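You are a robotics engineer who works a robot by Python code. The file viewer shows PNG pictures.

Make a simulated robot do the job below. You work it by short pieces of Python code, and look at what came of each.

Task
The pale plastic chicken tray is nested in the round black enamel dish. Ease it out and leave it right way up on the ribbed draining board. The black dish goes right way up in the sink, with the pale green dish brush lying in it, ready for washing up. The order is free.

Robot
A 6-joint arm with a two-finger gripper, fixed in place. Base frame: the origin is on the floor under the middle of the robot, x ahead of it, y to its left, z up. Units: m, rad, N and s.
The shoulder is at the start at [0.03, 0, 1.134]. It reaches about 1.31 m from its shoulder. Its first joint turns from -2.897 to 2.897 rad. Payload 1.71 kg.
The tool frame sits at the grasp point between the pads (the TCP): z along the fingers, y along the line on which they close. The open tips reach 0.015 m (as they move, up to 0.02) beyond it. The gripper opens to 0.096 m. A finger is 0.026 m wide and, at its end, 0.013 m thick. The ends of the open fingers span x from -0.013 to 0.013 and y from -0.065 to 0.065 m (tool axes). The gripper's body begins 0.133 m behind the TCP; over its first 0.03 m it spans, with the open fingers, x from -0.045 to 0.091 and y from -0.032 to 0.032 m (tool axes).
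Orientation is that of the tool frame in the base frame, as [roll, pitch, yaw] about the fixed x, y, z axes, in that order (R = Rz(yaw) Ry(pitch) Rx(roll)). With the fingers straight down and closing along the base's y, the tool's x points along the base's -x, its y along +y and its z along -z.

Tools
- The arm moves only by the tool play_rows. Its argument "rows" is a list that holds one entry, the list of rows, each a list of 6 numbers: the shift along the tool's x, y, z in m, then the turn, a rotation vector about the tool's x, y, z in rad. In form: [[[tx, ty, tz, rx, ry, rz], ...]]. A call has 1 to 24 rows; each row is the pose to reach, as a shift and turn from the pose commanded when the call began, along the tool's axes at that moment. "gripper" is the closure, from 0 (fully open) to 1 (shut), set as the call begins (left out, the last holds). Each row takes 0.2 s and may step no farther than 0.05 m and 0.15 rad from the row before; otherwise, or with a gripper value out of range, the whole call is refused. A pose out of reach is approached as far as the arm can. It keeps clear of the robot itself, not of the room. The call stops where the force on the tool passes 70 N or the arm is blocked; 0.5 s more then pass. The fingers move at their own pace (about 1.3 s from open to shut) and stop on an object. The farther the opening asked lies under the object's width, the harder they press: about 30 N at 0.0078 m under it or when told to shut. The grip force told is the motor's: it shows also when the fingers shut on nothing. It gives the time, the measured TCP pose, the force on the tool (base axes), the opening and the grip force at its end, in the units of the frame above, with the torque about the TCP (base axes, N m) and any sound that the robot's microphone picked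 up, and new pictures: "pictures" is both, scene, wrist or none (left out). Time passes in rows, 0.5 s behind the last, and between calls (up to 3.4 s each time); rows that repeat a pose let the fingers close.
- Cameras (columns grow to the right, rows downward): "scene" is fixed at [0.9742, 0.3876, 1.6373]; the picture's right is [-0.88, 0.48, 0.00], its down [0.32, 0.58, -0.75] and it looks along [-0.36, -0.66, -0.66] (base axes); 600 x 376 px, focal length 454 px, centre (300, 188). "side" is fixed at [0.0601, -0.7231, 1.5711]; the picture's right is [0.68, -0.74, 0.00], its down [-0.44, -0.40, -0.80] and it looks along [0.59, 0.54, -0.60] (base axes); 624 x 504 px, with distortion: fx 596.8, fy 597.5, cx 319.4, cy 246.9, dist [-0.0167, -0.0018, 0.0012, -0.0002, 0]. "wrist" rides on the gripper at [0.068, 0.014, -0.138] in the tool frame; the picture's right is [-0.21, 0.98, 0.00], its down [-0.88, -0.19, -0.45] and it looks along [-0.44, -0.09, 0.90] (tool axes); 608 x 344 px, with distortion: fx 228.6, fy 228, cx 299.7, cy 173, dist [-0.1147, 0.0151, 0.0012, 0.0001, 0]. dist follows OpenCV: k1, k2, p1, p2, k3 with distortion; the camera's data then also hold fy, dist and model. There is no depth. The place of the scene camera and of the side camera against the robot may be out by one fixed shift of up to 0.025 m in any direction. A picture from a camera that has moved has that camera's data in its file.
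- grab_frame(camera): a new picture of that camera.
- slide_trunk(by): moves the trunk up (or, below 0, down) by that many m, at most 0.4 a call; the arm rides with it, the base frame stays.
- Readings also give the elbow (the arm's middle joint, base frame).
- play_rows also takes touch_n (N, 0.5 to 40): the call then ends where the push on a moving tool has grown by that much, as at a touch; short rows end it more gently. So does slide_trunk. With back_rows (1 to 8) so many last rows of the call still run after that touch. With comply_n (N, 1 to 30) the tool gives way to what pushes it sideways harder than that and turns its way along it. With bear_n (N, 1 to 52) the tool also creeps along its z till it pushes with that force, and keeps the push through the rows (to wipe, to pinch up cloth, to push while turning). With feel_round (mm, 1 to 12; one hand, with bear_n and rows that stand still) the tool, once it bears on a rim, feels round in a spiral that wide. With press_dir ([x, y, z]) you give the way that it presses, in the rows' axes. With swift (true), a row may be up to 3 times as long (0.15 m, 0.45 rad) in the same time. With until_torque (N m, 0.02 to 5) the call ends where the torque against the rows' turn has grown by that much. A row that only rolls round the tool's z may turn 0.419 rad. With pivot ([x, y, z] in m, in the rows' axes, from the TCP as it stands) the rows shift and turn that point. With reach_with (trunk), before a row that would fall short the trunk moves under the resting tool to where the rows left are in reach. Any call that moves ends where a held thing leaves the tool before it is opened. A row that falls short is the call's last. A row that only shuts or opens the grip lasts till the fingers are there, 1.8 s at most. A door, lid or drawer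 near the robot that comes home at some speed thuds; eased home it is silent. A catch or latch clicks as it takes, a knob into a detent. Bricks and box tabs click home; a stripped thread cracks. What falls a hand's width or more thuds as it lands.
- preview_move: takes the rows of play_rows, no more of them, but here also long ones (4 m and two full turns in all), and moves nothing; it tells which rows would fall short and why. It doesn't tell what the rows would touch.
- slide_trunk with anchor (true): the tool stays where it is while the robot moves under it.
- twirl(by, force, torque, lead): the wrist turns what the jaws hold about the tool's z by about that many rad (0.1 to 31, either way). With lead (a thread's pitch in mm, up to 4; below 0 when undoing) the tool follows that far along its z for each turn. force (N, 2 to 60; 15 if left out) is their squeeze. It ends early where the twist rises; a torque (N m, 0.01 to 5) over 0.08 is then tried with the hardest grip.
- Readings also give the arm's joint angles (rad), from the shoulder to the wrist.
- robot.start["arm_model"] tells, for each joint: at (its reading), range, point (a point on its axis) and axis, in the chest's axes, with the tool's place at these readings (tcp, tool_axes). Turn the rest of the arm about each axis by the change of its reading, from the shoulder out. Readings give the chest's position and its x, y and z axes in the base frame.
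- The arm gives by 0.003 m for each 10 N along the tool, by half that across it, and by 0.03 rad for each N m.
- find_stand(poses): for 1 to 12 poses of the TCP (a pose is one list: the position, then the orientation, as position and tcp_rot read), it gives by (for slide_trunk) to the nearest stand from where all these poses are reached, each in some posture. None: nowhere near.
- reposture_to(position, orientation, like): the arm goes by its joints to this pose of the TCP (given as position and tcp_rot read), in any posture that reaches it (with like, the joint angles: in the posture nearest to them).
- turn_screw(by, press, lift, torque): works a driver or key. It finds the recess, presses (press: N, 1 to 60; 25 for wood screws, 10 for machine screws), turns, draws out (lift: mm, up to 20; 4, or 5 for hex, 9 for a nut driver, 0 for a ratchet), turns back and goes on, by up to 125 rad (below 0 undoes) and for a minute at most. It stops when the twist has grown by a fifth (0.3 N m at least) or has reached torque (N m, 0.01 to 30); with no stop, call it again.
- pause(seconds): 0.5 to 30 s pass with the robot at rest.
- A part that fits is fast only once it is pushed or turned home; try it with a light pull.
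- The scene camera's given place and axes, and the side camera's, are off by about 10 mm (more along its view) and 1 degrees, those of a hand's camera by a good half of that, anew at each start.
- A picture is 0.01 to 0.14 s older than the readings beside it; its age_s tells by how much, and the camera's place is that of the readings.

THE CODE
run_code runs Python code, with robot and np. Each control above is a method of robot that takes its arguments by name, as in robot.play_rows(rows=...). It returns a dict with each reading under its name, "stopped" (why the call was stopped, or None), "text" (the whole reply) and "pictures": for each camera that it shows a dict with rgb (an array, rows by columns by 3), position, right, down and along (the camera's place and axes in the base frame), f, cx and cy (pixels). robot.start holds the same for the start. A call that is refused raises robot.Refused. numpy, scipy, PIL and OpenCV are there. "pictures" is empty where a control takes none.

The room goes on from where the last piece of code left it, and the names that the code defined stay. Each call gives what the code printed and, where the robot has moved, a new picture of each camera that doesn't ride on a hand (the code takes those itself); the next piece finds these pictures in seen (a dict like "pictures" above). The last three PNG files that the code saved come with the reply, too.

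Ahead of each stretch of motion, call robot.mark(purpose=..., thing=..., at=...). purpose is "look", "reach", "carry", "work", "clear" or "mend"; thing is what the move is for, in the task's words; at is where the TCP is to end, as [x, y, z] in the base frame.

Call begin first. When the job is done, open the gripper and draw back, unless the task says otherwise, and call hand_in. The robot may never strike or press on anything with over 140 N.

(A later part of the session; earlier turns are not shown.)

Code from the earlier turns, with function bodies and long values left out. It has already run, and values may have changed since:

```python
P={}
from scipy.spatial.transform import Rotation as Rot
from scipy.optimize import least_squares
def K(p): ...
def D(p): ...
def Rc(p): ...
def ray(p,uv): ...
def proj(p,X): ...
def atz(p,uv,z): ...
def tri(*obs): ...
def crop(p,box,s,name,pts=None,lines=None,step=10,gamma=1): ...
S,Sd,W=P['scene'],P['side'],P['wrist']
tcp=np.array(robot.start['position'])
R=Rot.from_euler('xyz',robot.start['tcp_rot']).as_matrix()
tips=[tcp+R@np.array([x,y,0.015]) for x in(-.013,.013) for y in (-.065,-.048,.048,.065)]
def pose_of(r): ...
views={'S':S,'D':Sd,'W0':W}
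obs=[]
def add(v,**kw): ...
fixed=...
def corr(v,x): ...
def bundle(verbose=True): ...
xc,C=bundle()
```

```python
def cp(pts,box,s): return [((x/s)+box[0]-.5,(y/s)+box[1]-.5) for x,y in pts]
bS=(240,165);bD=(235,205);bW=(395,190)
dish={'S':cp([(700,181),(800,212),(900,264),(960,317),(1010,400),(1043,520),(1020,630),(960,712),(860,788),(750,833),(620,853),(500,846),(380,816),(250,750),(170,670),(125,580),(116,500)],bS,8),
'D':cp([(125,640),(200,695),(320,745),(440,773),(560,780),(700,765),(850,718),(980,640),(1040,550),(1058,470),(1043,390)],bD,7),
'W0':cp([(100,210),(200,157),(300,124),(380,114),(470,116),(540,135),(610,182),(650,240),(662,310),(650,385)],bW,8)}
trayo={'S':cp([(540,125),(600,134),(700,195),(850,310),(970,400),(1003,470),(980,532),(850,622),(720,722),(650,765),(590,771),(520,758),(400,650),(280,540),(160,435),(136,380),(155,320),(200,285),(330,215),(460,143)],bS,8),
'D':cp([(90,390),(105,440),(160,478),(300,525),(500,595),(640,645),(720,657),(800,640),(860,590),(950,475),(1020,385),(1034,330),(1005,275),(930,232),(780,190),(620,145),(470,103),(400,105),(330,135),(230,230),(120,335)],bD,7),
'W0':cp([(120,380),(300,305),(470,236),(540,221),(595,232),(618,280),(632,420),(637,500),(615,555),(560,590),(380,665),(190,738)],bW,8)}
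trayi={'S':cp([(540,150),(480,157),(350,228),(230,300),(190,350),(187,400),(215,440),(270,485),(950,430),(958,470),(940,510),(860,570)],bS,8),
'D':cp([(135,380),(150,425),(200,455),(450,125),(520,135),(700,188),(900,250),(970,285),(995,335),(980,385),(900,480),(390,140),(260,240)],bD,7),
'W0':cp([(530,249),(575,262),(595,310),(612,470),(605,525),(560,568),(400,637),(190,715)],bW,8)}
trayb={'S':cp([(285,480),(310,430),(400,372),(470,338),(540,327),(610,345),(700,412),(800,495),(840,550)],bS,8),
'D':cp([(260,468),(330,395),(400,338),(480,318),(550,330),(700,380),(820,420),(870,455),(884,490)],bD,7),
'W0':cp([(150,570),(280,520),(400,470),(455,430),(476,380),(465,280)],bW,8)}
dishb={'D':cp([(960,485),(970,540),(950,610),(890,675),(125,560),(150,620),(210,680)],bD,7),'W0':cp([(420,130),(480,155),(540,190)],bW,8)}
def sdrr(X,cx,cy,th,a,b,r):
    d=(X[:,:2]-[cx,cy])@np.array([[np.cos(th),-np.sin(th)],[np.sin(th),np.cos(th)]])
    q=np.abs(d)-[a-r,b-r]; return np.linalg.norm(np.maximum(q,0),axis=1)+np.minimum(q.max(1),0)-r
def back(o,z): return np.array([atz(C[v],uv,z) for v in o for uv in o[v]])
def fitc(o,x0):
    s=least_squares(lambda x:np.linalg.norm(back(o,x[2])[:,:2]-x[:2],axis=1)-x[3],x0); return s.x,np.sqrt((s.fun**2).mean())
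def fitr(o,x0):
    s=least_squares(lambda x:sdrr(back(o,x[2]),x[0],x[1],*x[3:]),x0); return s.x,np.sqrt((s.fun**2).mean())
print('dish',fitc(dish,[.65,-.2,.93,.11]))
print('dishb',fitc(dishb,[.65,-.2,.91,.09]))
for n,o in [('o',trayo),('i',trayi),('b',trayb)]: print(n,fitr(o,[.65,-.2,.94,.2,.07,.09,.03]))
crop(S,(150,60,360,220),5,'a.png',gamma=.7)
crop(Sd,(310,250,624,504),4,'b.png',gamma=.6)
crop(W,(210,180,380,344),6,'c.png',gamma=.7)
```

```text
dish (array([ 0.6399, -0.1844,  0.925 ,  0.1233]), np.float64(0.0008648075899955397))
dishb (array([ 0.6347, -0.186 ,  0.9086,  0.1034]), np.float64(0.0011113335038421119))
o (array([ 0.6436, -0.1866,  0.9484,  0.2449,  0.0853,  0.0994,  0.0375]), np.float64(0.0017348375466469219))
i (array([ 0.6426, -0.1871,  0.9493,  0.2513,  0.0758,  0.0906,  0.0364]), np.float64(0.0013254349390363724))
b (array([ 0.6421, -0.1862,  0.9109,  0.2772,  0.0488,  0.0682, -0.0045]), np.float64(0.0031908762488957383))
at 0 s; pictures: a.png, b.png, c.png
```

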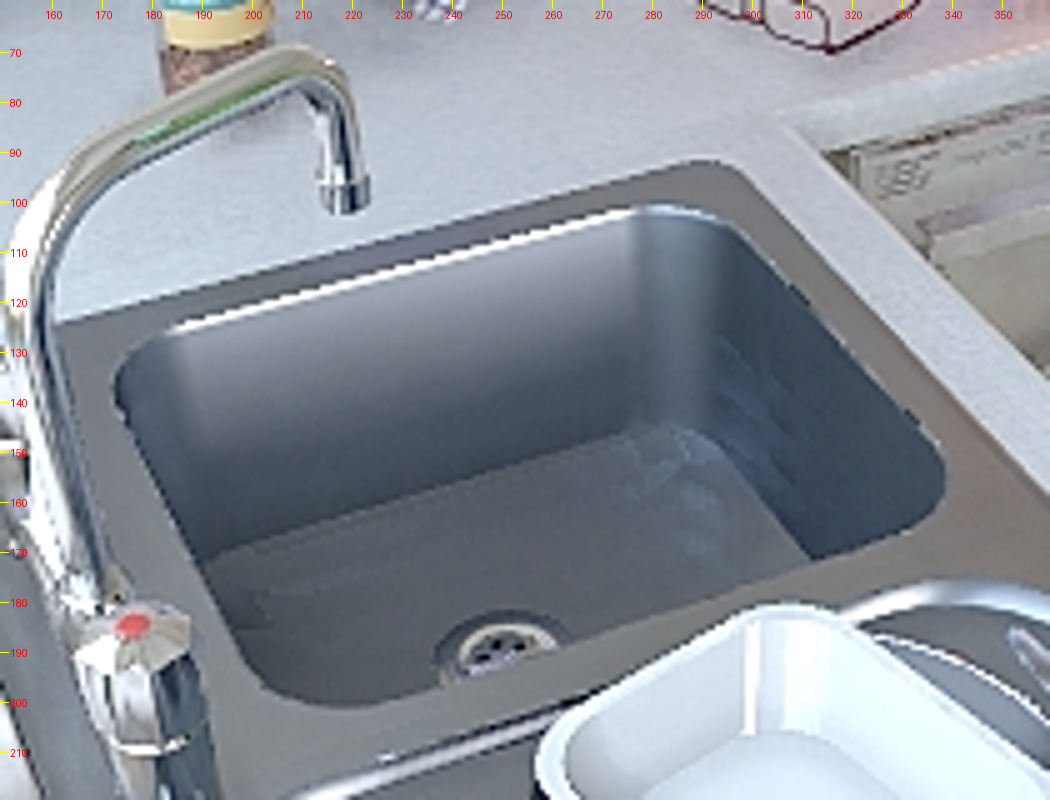

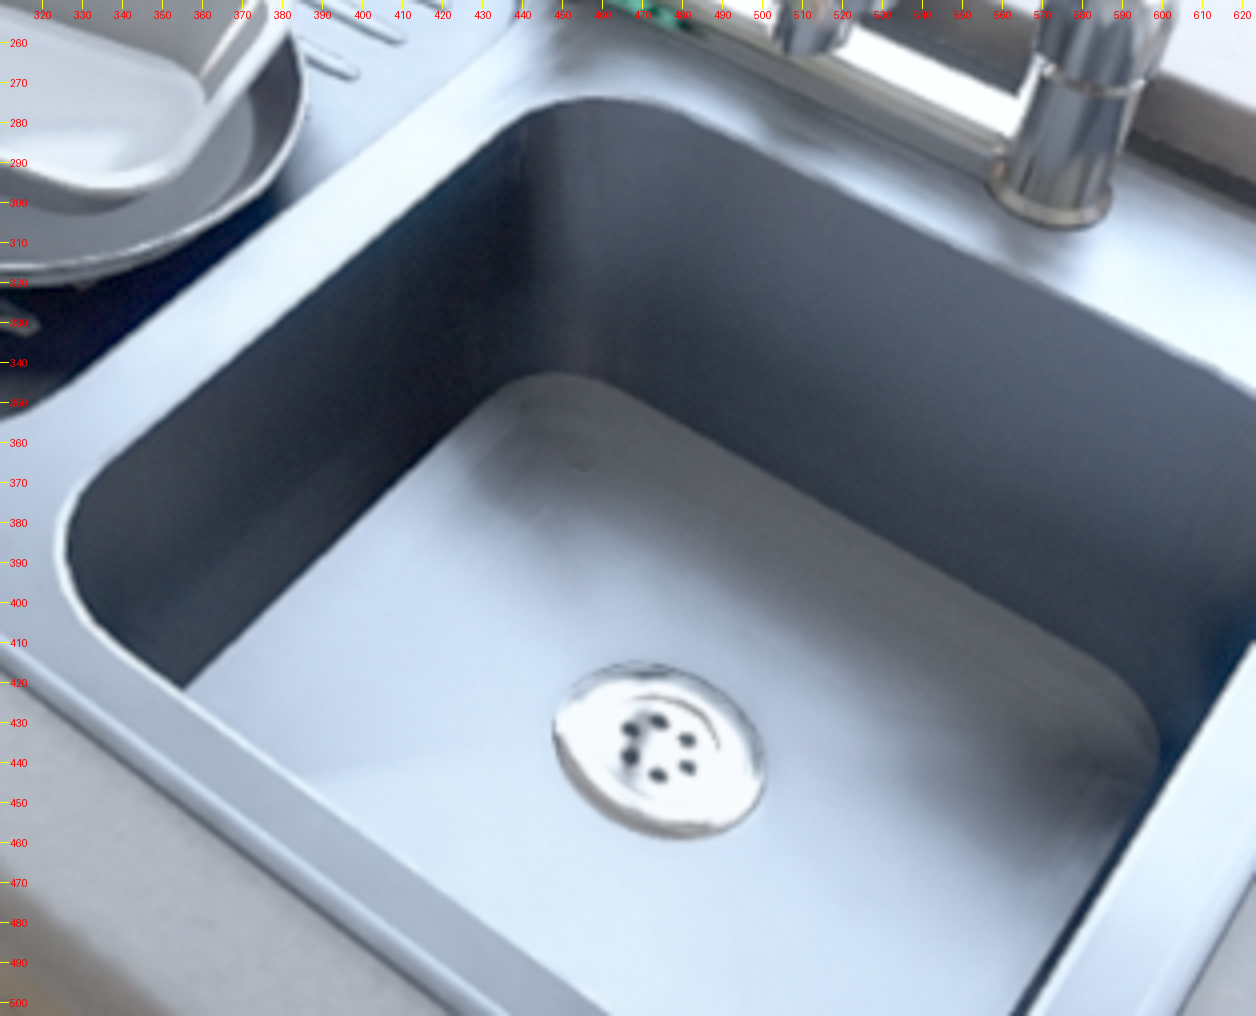

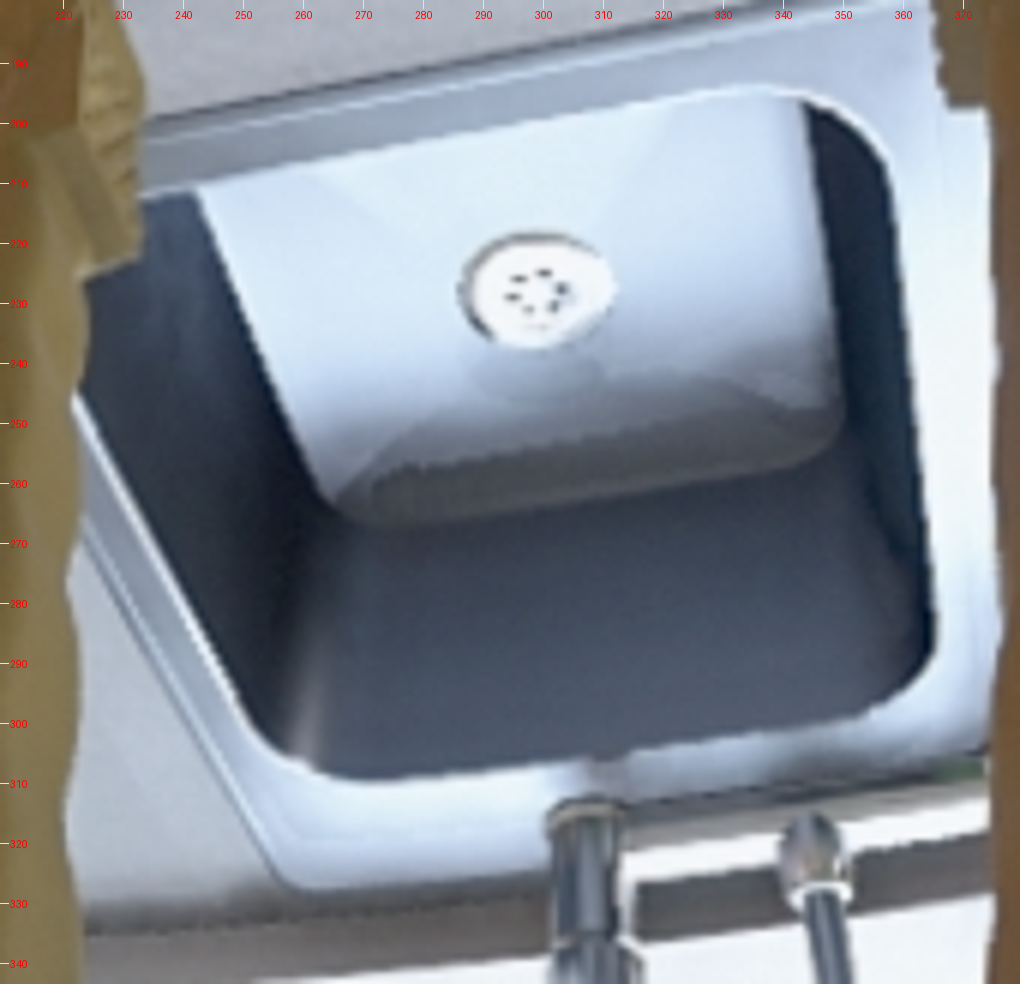

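```python
sinkt={'S':cp([(200,325),(400,268),(600,214),(700,214),(780,280),(900,410),(946,475),(900,530),(700,600),(400,700),(300,702),(240,660),(170,510),(114,385)],(150,60),5),
'D':cp([(66,540),(100,470),(300,295),(500,130),(590,98),(690,115),(900,213),(1200,370),(1200,725),(1060,965),(500,928),(200,703),(100,625)],(310,250),4),
'W0':cp([(200,190),(500,135),(760,94),(860,130),(895,230),(930,600),(900,700),(700,742),(370,781),(260,735),(100,440)],(210,180),6)}
sinkb={'S':cp([(230,555),(400,500),(600,440),(680,428),(740,470),(810,555)],(150,60),5),
'D':cp([(190,688),(350,535),(500,395),(560,371),(630,392),(850,520),(1080,655),(1150,720)],(310,250),4),
'W0':cp([(205,205),(310,470),(380,528),(600,500),(800,465),(846,410),(810,130)],(210,180),6)}
print(fitr(sinkt,[.65,-.52,.90,0,.19,.17,.05]));print(fitr(sinkb,[.65,-.52,.75,0,.18,.16,.04]))
print('spout tip',tri((C['S'],(218.5,101)),(C['D'],(512,257)),(C['W0'],(344.5,318))))
print('spout top',tri((C['S'],(210,70)),(C['D'],(538,188))))
def fitr_t(o,x0):
    def res(x):
        Rm=Rot.from_rotvec([x[7],x[8],0]).as_matrix();c=x[:3];n=Rm[:,2];X=[]
        for v in o:
            for uv in o[v]:
                oo,d=ray(C[v],uv);X.append(Rm.T@(oo+d*((c-oo)@n)/(d@n)-c))
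        return sdrr(np.array(X),0,0,*x[3:7])
    s=least_squares(res,list(x0)+[0,0]);return s.x,np.sqrt((s.fun**2).mean()),s.fun
for n,o in [('o',trayo),('i',trayi)]: print(n,fitr_t(o,[.643,-.186,.948,.25,.08,.095,.035]))
print('b',fitr_t(trayb,[.643,-.186,.91,.25,.06,.075,.025]))
```

```text
(array([ 0.6362, -0.5179,  0.91  ,  0.0006,  0.1866,  0.167 ,  0.0553]), np.float64(0.0025253580911376743))
(array([ 0.6348, -0.518 ,  0.7546, -0.0061,  0.1757,  0.1536,  0.0414]), np.float64(0.0028058177353111513))
spout tip (array([ 0.716 , -0.4644,  1.057 ]), [0.0351, 0.0204, 0.0476])
spout top (array([ 0.733 , -0.4909,  1.1604]), [0.0001, 0.0001])
o (array([ 0.6435, -0.1866,  0.9484,  0.2439,  0.0851,  0.0994,  0.0374,
       -0.0014, -0.0029]), np.float64(0.0017276263084394687), array([-0.0006, -0.0004,  0.0009,  0.0004,  0.0006, -0.001 , -0.0006,
       -0.0014,  0.0005,  0.0017,  0.0014,  0.0019, -0.0006, -0.0007,
        0.0004, -0.0002,  0.001 ,  0.0016,  0.0004, -0.0002, -0.0004,
        0.0009,  0.0025,  0.0018,  0.0018,  0.002 ,  0.0022,  0.0011,
       -0.0009,  0.0002,  0.0009, -0.0027, -0.0035, -0.0005, -0.0017,
       -0.003 , -0.0022, -0.0012, -0.001 , -0.0008, -0.0005, -0.0042,
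       -0.0025, -0.0025, -0.0027, -0.0002,  0.0006,  0.0005,  0.0005,
        0.004 ,  0.0005,  0.0022,  0.0039]))
i (array([ 0.6423, -0.1875,  0.9493,  0.2558,  0.0759,  0.0907,  0.0367,
        0.0068,  0.0001]), np.float64(0.0012927090745278112), array([-0.0004,  0.0004,  0.0008,  0.0003, -0.0004,  0.0004,  0.0007,
        0.0001, -0.0013, -0.0009, -0.0011, -0.0014,  0.0008,  0.0012,
       -0.0002, -0.001 , -0.0014, -0.0008, -0.0014, -0.0006, -0.0005,
        0.0011, -0.0012, -0.0034, -0.0016,  0.0001,  0.0019,  0.0017,
        0.0007,  0.0031,  0.0017,  0.0012,  0.0014]))
b (array([ 0.6406, -0.186 ,  0.9032,  0.2237,  0.058 ,  0.0743,  0.0373,
       -0.0081, -0.0562]), np.float64(0.0012823216743343678), array([ 0.0015, -0.    ,  0.0005, -0.0003, -0.0002, -0.0003,  0.0008,
        0.0014, -0.0018, -0.0005, -0.0013, -0.0016, -0.0006, -0.0013,
       -0.0019, -0.0019, -0.0007, -0.0007,  0.0024,  0.0012,  0.0003,
        0.0024,  0.001 ,  0.0014]))
at 0 s; pictures: none, as the robot has not moved
```

```python
from scipy.spatial.transform import Slerp
from scipy.interpolate import PchipInterpolator
last=robot.start
def toolR(az,tilt,lean=0):
    "tool +y heads to azimuth az; fingers tilt toward +y by tilt; lean turns about tool y (deg)"
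    a,t=np.radians([az,tilt]);h=np.array([np.cos(a),np.sin(a),0]);Z=np.array([0,0,1.])
    z=np.sin(t)*h-np.cos(t)*Z;y=np.cos(t)*h+np.sin(t)*Z
    return np.c_[np.cross(y,z),y,z]@Rot.from_rotvec([0,np.radians(lean),0]).as_matrix()
def plan(wps,v=.04,w=.12,blend=.04,start=None,nmin=3):
    p0,R0=start or pose_of(last)
    Q=np.array([np.zeros(6)]+[np.r_[R0.T@(np.array(p)-p0),Rot.from_matrix(R0.T@Rm).as_rotvec()] for p,Rm in wps])
    d=np.diff(Q,axis=0);L=np.maximum(np.linalg.norm(d[:,:3],axis=1)/v,np.linalg.norm(d[:,3:],axis=1)/w)+1e-6
    s=np.r_[0,np.cumsum(L)]
    lin=lambda t:np.array([np.interp(t,s,Q[:,j]) for j in range(6)])
    def f(t):
        for i in range(1,len(s)-1):
            b=min(blend/v,L[i-1]/2,L[i]/2)
            if abs(t-s[i])<b:
                u=(t-s[i]+b)/(2*b);return (1-u)**2*lin(s[i]-b)+2*u*(1-u)*Q[i]+u*u*lin(s[i]+b)
        return lin(t)
    n=nmin
    while True:
        k=np.arange(n);sp=np.minimum(1,np.minimum(k+1,n-k)/3.)
        if sp.sum()>=s[-1]:break
        n+=1
    return [f(t).tolist() for t in np.cumsum(sp)/sp.sum()*s[-1]]
def show(r):
    p,Rm=pose_of(r)
    print('t',r['time'],'p',p,'z',Rm[:,2],'y',Rm[:,1],'F',r['wrist_force'],'T',r['ft_torque'],'w',r['grip_width'],'gf',r['finger_force'],'stop',r['stopped'])
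def play(rows,**kw):
    global last
    r=robot.play_rows(rows=[rows],**kw);last=r;print(r['text']);p,Rm=pose_of(r);print('axes y',Rm[:,1],'z',Rm[:,2]);return r
def snap(name):
    r=robot.grab_frame(camera='wrist');p=r['pictures']['wrist'];p['tcp'],p['R']=pose_of(last);views[name]=p;C[name]=corr(name,xc);return C[name]
th=0.245;u=np.array([np.cos(th),np.sin(th),0])
Rt=toolR(np.degrees(th),20)
G=np.array([.643,-.187,.94])-.078*u
pre=G-.085*Rt[:,2]
rows=plan([(G-.15*Rt[:,2],toolR(22,18)),(pre,Rt)])
print(len(rows),pre);print(robot.preview_move(rows=[rows])['text'])
```

```text
14 [ 0.5391 -0.213   1.0199]
every row is in reach
at 0 s; pictures: scene, side
```

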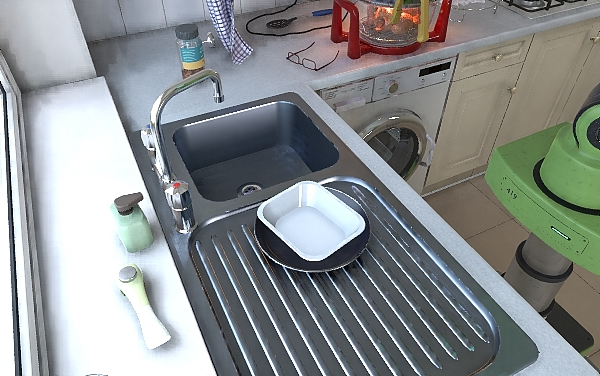

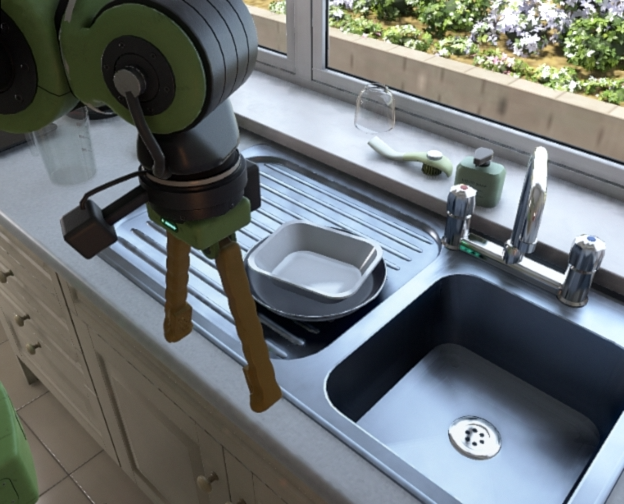

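```python
robot.mark(purpose='reach',thing='pale plastic chicken tray',at=G.tolist())
r=play(rows,gripper=.64)
w=snap('W1');crop(w,(0,0,608,344),2,'a.png',step=20)
```

```text
time: 3.3
position: [0.5411, -0.2113, 1.0215]
tcp_rot: [2.79, 0.002, 1.813]
wrist_force: [-0.2, 0.2, 0.7]
ft_torque: [-0.01, -0.03, 0.0]
grip_width: 0.0345
finger_force: 0.2
joint angles: [0.518, 0.166, 0.0, 2.473, 0.255, 1.307, 0.773]
elbow: [0.1019, -0.0423, 1.626]
joints allow a turn about the tool's z of: [2.094, -3.665]
trunk travel left (down, up): [-0.301, 0.089]
chest position: [0.0179, 0.0009, 1.1329]
chest axes: [[0.9999, -0.0002, -0.0154], [0.0002, 1.0, -0.0001], [0.0154, 0.0001, 0.9999]]
axes y [0.9113 0.2258 0.3444] z [ 0.3348  0.0808 -0.9388]
at 3 s; pictures: scene, side, a.png
```

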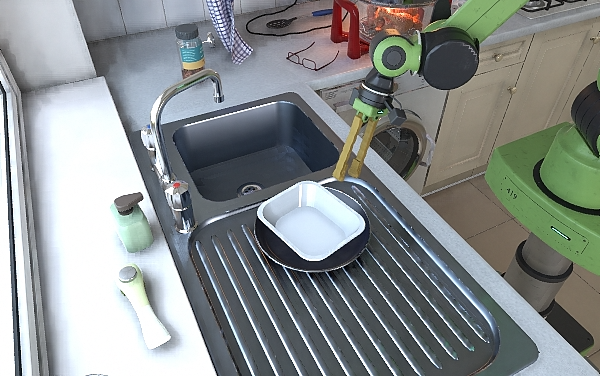

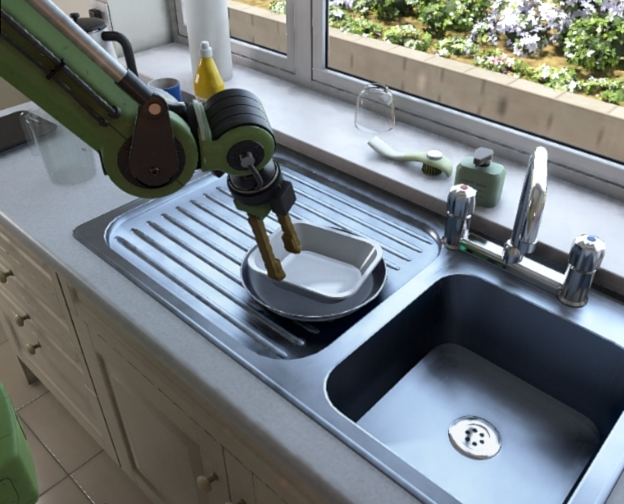

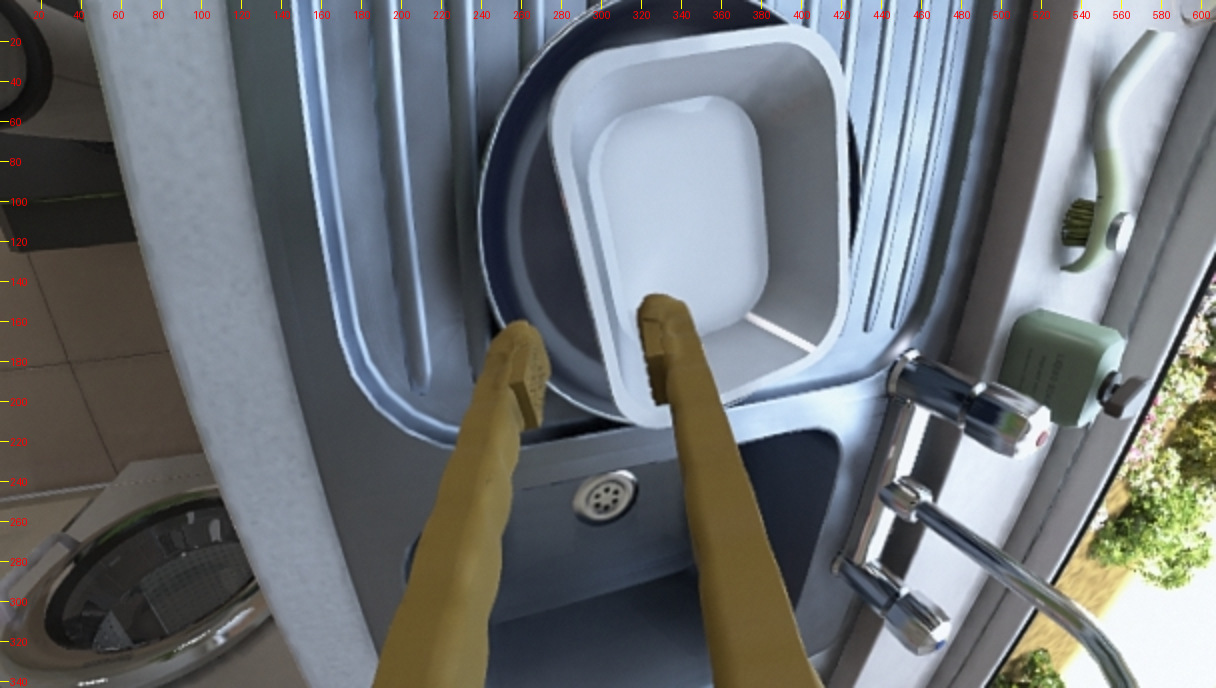

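```python
def rr(cx,cy,z,th,a,b,r,n=8):
    pts=[]
    for k,(sx,sy) in enumerate([(1,1),(-1,1),(-1,-1),(1,-1)]):
        for t in np.linspace(k*np.pi/2,(k+1)*np.pi/2,n): pts.append([sx*(a-r)+r*np.cos(t),sy*(b-r)+r*np.sin(t),0])
    pts.append(pts[0]);pts=np.array(pts)
    pts=np.concatenate([np.linspace(p,q,4,endpoint=False) for p,q in zip(pts[:-1],pts[1:])]+[pts[-1:]])
    return Rot.from_rotvec([0,0,th]).apply(pts)+[cx,cy,z]
def circ(cx,cy,z,r): t=np.linspace(0,2*np.pi,80);return np.c_[cx+r*np.cos(t),cy+r*np.sin(t),z+0*t]
S1,D1=seen['scene'],seen['side']
p1,R1=pose_of(last)
def withrgb(c,p): q=dict(c);q['rgb']=p['rgb'];return q
def tipboxes(p,Rm,wd,zt=.019): return [np.array([p+Rm@np.array([x,s*y,zt]) for x,y in[(-.013,wd/2),(.013,wd/2),(.013,wd/2+.013),(-.013,wd/2+.013),(-.013,wd/2)]]) for s in(1,-1)]
tb=tipboxes(p1,R1,.0345)
crop(w,(190,0,470,270),4,'a.png',lines=[(proj(w,rr(.6436,-.1866,.9484,.2449,.0853,.0994,.0375)),'red'),(proj(w,circ(.6399,-.1844,.925,.1233)),'lime')]+[(proj(w,t),'red') for t in tb])
crop(withrgb(C['S'],S1),(315,130,385,190),12,'b.png',lines=[(proj(C['S'],t),'red') for t in tb])
crop(withrgb(C['D'],D1),(245,210,325,295),10,'c.png',lines=[(proj(C['D'],t),'red') for t in tb])
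```

```text
at 3 s; pictures: a.png, b.png, c.png
```

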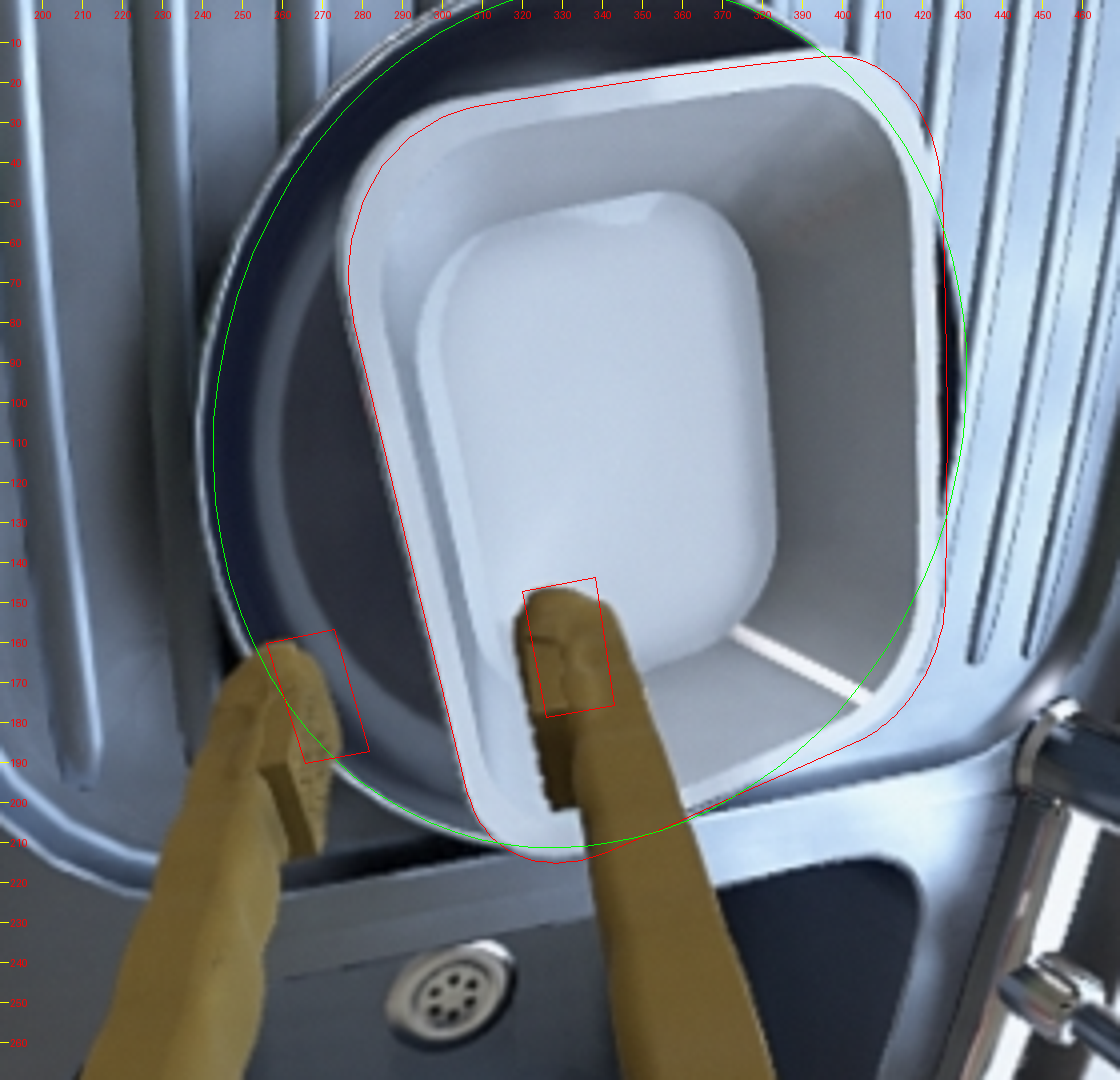

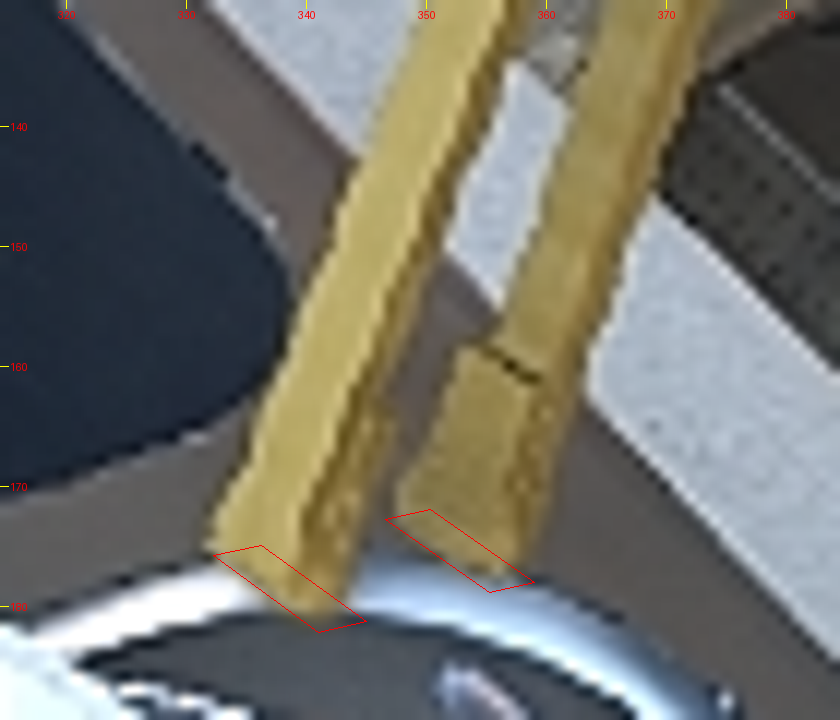

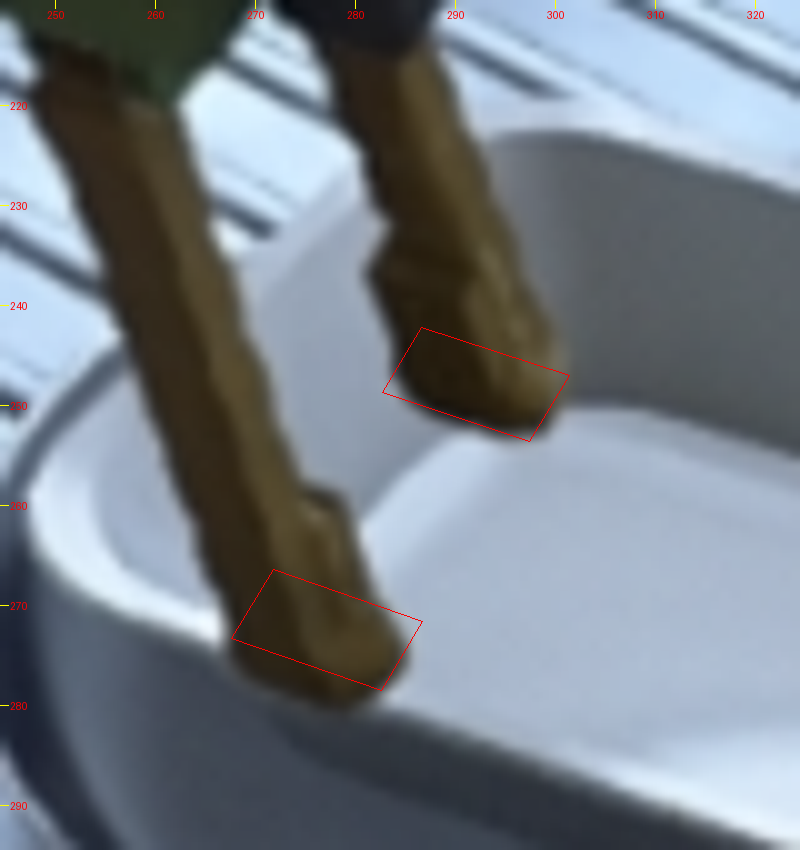

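```python
add('W1',drain=(302.3,248.8),red=(520.3,218.7),n0=(209,196.3),n8=(432.5,165.3),n9=(446,163.7),button=(561.5,115))
fixed+= [('S',p1+R1@np.array([0,0,.018]),np.array([345.2,176.0]),1.0),('D',p1+R1@np.array([0,0,.018]),np.array([283.7,260.8]),1.0)]
xc,C=bundle()
b=(190,0)
dish['W1']=cp([(420,8),(330,95),(260,195),(215,310),(199,420),(208,540),(240,640),(360,775),(440,830),(963,400),(955,290)],b,4)
trayo['W1']=cp([(336,250),(360,165),(440,102),(600,76),(810,47),(880,68),(925,150),(937,300),(940,600),(905,705),(780,778),(560,862),(490,838),(455,760),(395,500),(350,330)],b,4)
trayi['W1']=cp([(382,280),(400,380),(450,620),(480,770),(520,124),(700,95),(800,82),(870,108),(908,190),(917,400),(917,620),(880,692),(760,755)],b,4)
trayb['W1']=cp([(416,340),(440,262),(520,213),(660,189),(730,220),(760,300),(776,520),(760,595),(720,638),(425,420),(460,580)],b,4)
dishb['W1']=cp([(254,420),(265,330),(300,240),(262,530),(300,625),(390,735),(440,765)],b,4)
dishb2={'W1':cp([(280,420),(292,330),(330,240),(290,520),(330,620),(400,695),(440,720)],b,4)}
print('dish',fitc(dish,[.65,-.2,.93,.11]))
print('dishb',fitc(dishb,[.65,-.2,.91,.09]))
for n,o in [('o',trayo),('i',trayi)]: print(n,fitr(o,[.643,-.186,.948,.25,.08,.095,.035]))
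print('b',fitr(trayb,[.643,-.186,.905,.25,.06,.075,.03]))
print(fitr(sinkt,[.65,-.52,.90,0,.19,.17,.05]));print(fitr(sinkb,[.65,-.52,.75,0,.18,.16,.04]))
```

```text
cams [[-0.0034  0.0015  0.0052  0.0277  0.0037  0.0333]
 [-0.0058 -0.0005 -0.0202  0.0033 -0.0079 -0.005 ]
 [-0.0008 -0.0005  0.0096 -0.0155 -0.0038 -0.0007]]
ribs [ 0.4796  0.0356 -0.2713  0.1848  0.898   0.0069]
button [ 1.0137 -0.1694  0.9911]
drain [ 0.6561 -0.5147  0.7491]
red [ 0.8801 -0.3127  1.0286]
tail [ 0.9969 -0.0203  0.9813]
rms 3.7607897718699093 [('W1', 'n0', [2.6, -1.1]), ('W1', 'n8', [-26.4, 2.4]), ('W1', 'n9', [-23.9, 1.7])]
fixed [ 0.6324  1.0298 -0.8029  0.31    0.9546 -0.3477 -1.1696  0.0559  0.6927
  0.0991  1.8269  0.3836]
dish (array([ 0.6398, -0.1816,  0.9248,  0.1228]), np.float64(0.0014073920638912453))
dishb (array([ 0.6338, -0.1839,  0.912 ,  0.1035]), np.float64(0.0010086489511873624))
o (array([ 0.6435, -0.1844,  0.9487,  0.2533,  0.0848,  0.0989,  0.0364]), np.float64(0.0021264900253624135))
i (array([ 0.642 , -0.1849,  0.9495,  0.2503,  0.0763,  0.0899,  0.0365]), np.float64(0.002024655129775933))
b (array([ 0.6423, -0.1837,  0.9056,  0.2464,  0.057 ,  0.0726,  0.0361]), np.float64(0.0018571557691242026))
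(array([ 0.638 , -0.5135,  0.9093,  0.0048,  0.1868,  0.1663,  0.0568]), np.float64(0.0019094483877514236))
(array([ 0.6367, -0.5119,  0.7562, -0.003 ,  0.1738,  0.152 ,  0.0402]), np.float64(0.0017307995618223574))
at 3 s; pictures: none, as the robot has not moved
```

```python
obs[:]=[(v,{'n8':'n10','n9':'n11'}.get(k,k) if v=='W1' else k,uv) for v,k,uv in obs]
xc,C=bundle()
print('dish',fitc(dish,[.65,-.2,.93,.11]))
print('dishb',fitc(dishb,[.65,-.2,.91,.09]))
for n,o in [('o',trayo),('i',trayi)]: print(n,fitr(o,[.643,-.186,.948,.25,.08,.095,.035]))
print('b',fitr(trayb,[.643,-.186,.905,.25,.06,.075,.03]))
print(fitr(sinkt,[.65,-.52,.90,0,.19,.17,.05]));print(fitr(sinkb,[.65,-.52,.75,0,.18,.16,.04]))
for v in trayo:
    if v!='W0':
        s=least_squares(lambda x:sdrr(back({v:trayo[v]},.9485),*x),[.643,-.186,.25,.08,.095,.035]);print(v,s.x,s.fun.std())
        s=least_squares(lambda x:np.linalg.norm(back({v:dish[v]},.925)[:,:2]-x[:2],axis=1)-x[2],[.64,-.18,.12]);print(v,s.x,s.fun.std())
```

```text
cams [[-0.0072 -0.0001 -0.      0.0236  0.0026  0.031 ]
 [-0.0054  0.0004 -0.0204  0.0018 -0.0059 -0.0051]
 [-0.0005  0.0031  0.0059 -0.0089  0.0001  0.0023]]
ribs [ 0.4785  0.0353 -0.2736  0.182   0.8973  0.0029]
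button [ 1.0094 -0.1698  0.9925]
drain [ 0.6538 -0.5156  0.7496]
red [ 0.8773 -0.3121  1.0299]
tail [ 0.9928 -0.0231  0.9802]
rms 0.29437124346700827 []
fixed [ 0.7325  0.6516 -0.6326 -0.0256 -0.8031 -0.2311 -1.4815 -0.0662 -0.1729
  0.4551  2.0496 -0.8772]
dish (array([ 0.6384, -0.1825,  0.9257,  0.1228]), np.float64(0.0009755441516625947))
dishb (array([ 0.6343, -0.1835,  0.9094,  0.1035]), np.float64(0.0012791886203072993))
o (array([ 0.6421, -0.1852,  0.949 ,  0.2487,  0.0845,  0.0991,  0.0368]), np.float64(0.0015490604978720135))
i (array([ 0.6412, -0.1853,  0.9497,  0.2496,  0.0751,  0.0903,  0.0349]), np.float64(0.0011062397183880406))
b (array([ 0.6413, -0.1845,  0.9059,  0.2412,  0.0566,  0.0729,  0.0367]), np.float64(0.000987528203202139))
(array([ 0.635 , -0.5144,  0.9105,  0.0034,  0.1858,  0.1662,  0.0559]), np.float64(0.0019449885649734206))
(array([ 0.6335, -0.5138,  0.7572, -0.0037,  0.1738,  0.1521,  0.0405]), np.float64(0.0020916921995370744))
S [ 0.6418 -0.1854  0.2432  0.0849  0.0995  0.0372] 0.0009155534123860051
S [ 0.6381 -0.184   0.1235] 0.0006348598827131477
D [ 0.6406 -0.185   0.2494  0.0854  0.0987  0.0389] 0.0007565329599158742
D [ 0.6374 -0.1824  0.1223] 0.0005388632871029956
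W1 [ 0.6434 -0.1864  0.2569  0.0834  0.0997  0.036 ] 0.0007984891157565185
W1 [ 0.6394 -0.1816  0.1229] 0.0010229610314334422
at 3 s; pictures: none, as the robot has not moved
```

```python
th=.25;u=np.array([np.cos(th),np.sin(th),0]);Rt=toolR(np.degrees(th),22)
G=np.array([.6424,-.1855,.949])-.0795*u+.003*Rt[:,2]
robot.mark(purpose='reach',thing='pale plastic chicken tray',at=G.tolist())
r=play(plan([(G,Rt)],v=.02))
print(G)
if r['stopped'] is None and np.linalg.norm(r['wrist_force'])<3:
    r=play([[0]*6],gripper=1)
w=snap('W2');crop(w,(150,0,500,344),3,'a.png',step=20)
```

```text
time: 5.8
position: [0.565, -0.2064, 0.9469]
tcp_rot: [2.758, 0.002, 1.82]
wrist_force: [0.1, -0.6, -0.3]
ft_torque: [0.02, 0.01, 0.03]
grip_width: 0.0345
finger_force: 0.0
joint angles: [0.494, 0.361, 0.0, 2.681, 0.274, 1.276, 0.784]
elbow: [0.187, -0.0853, 1.5988]
joints allow a turn about the tool's z of: [2.094, -3.665]
trunk travel left (down, up): [-0.301, 0.089]
chest position: [0.0182, 0.0008, 1.1329]
chest axes: [[0.9999, -0.0001, -0.0157], [0.0001, 1.0, 0.0], [0.0157, 0.0, 0.9999]]
axes y [0.8985 0.2294 0.3743] z [ 0.3632  0.0905 -0.9273]
[ 0.5665 -0.2049  0.9462]
time: 7.0
position: [0.5647, -0.2064, 0.9474]
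tcp_rot: [2.748, 0.0, 1.821]
wrist_force: [0.8, 1.2, 2.2]
mean force: [0.49, 0.0, 0.96]
ft_torque: [0.09, -0.35, -0.04]
grip_width: 0.0066
finger_force: 29.2
joint angles: [0.497, 0.361, 0.0, 2.684, 0.281, 1.272, 0.78]
elbow: [0.1857, -0.083, 1.6004]
joints allow a turn about the tool's z of: [2.094, -3.665]
trunk travel left (down, up): [-0.301, 0.089]
chest position: [0.0181, 0.0008, 1.1329]
chest axes: [[0.9999, -0.0001, -0.0156], [0.0001, 1.0, 0.0], [0.0156, 0.0, 0.9999]]
axes y [0.8948 0.2287 0.3835] z [ 0.3716  0.095  -0.9235]
at 7 s; pictures: scene, side, a.png
```

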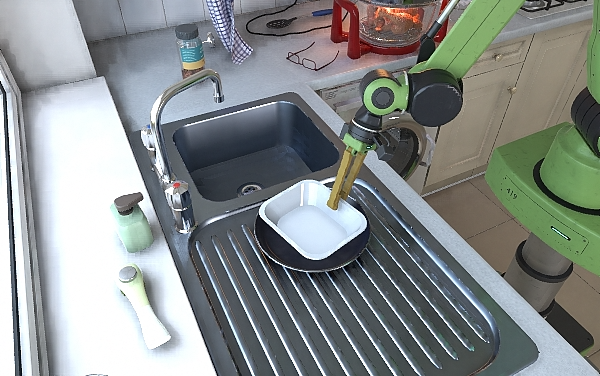

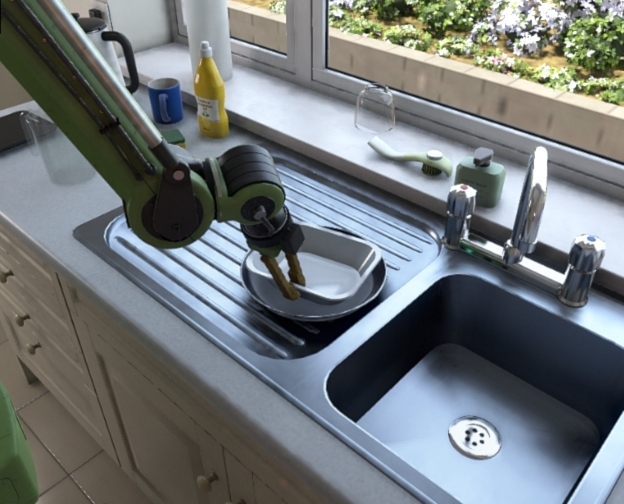

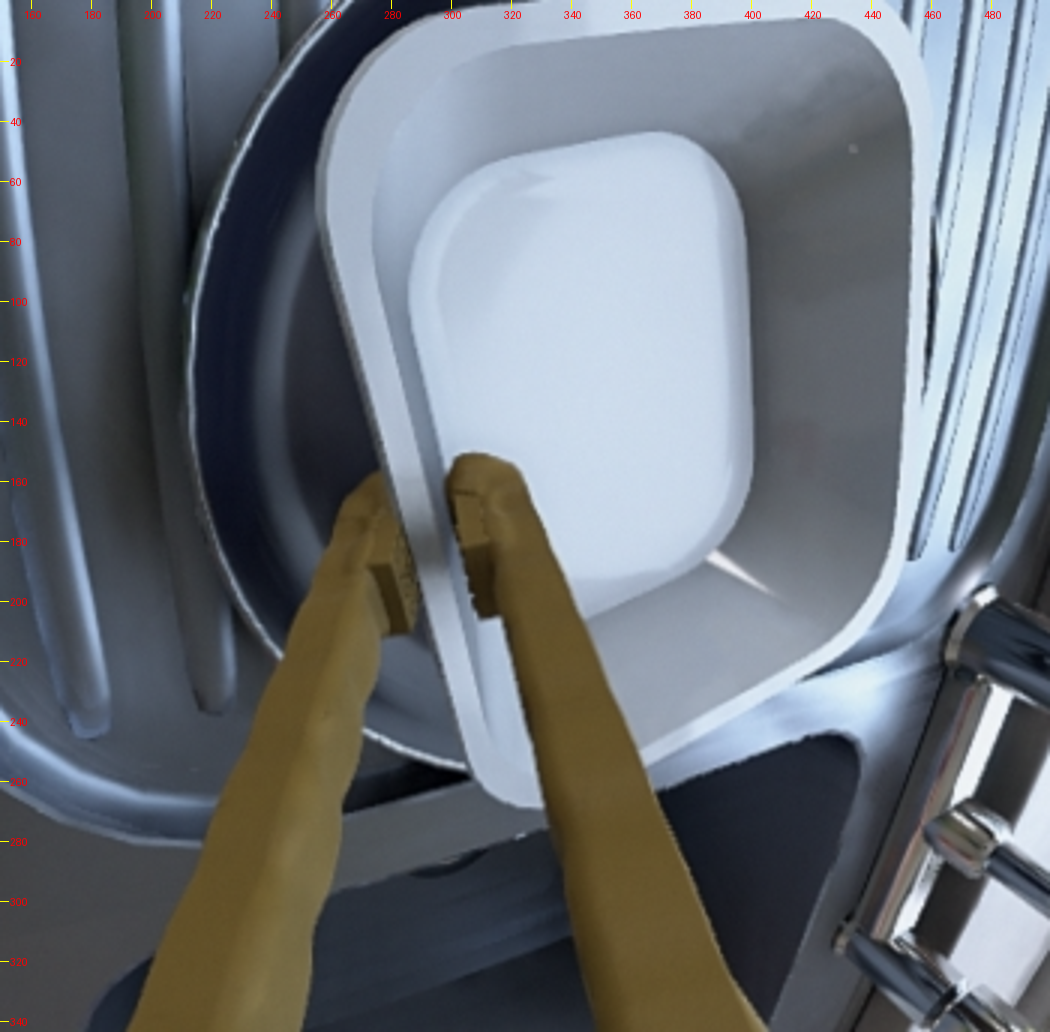

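```python
robot.mark(purpose='carry',thing='pale plastic chicken tray',at=[.59,.065,.945])
p,Rm=pose_of(last)
r=play(plan([(p+[0,.004,.085],Rm)],v=.015))
w=snap('W3');crop(w,(150,0,500,344),3,'a.png',step=20)
crop(seen['scene'],(240,135,385,285),7,'b.png');crop(seen['side'],(225,170,400,335),6,'c.png')
```

```text
time: 9.0
position: [0.5643, -0.2019, 1.0299]
tcp_rot: [2.759, 0.003, 1.82]
wrist_force: [-0.3, -0.4, -0.5]
ft_torque: [0.01, 0.04, 0.01]
grip_width: 0.0066
finger_force: 28.9
joint angles: [0.487, 0.171, 0.0, 2.447, 0.271, 1.276, 0.792]
elbow: [0.1053, -0.0403, 1.6285]
joints allow a turn about the tool's z of: [2.094, -3.665]
trunk travel left (down, up): [-0.301, 0.089]
chest position: [0.0183, 0.0007, 1.1328]
chest axes: [[0.9999, -0.0001, -0.0158], [0.0001, 1.0, 0.0001], [0.0158, -0.0001, 0.9999]]
axes y [0.8988 0.2299 0.3733] z [ 0.3625  0.0894 -0.9277]
at 9 s; pictures: scene, side, a.png, b.png, c.png
```

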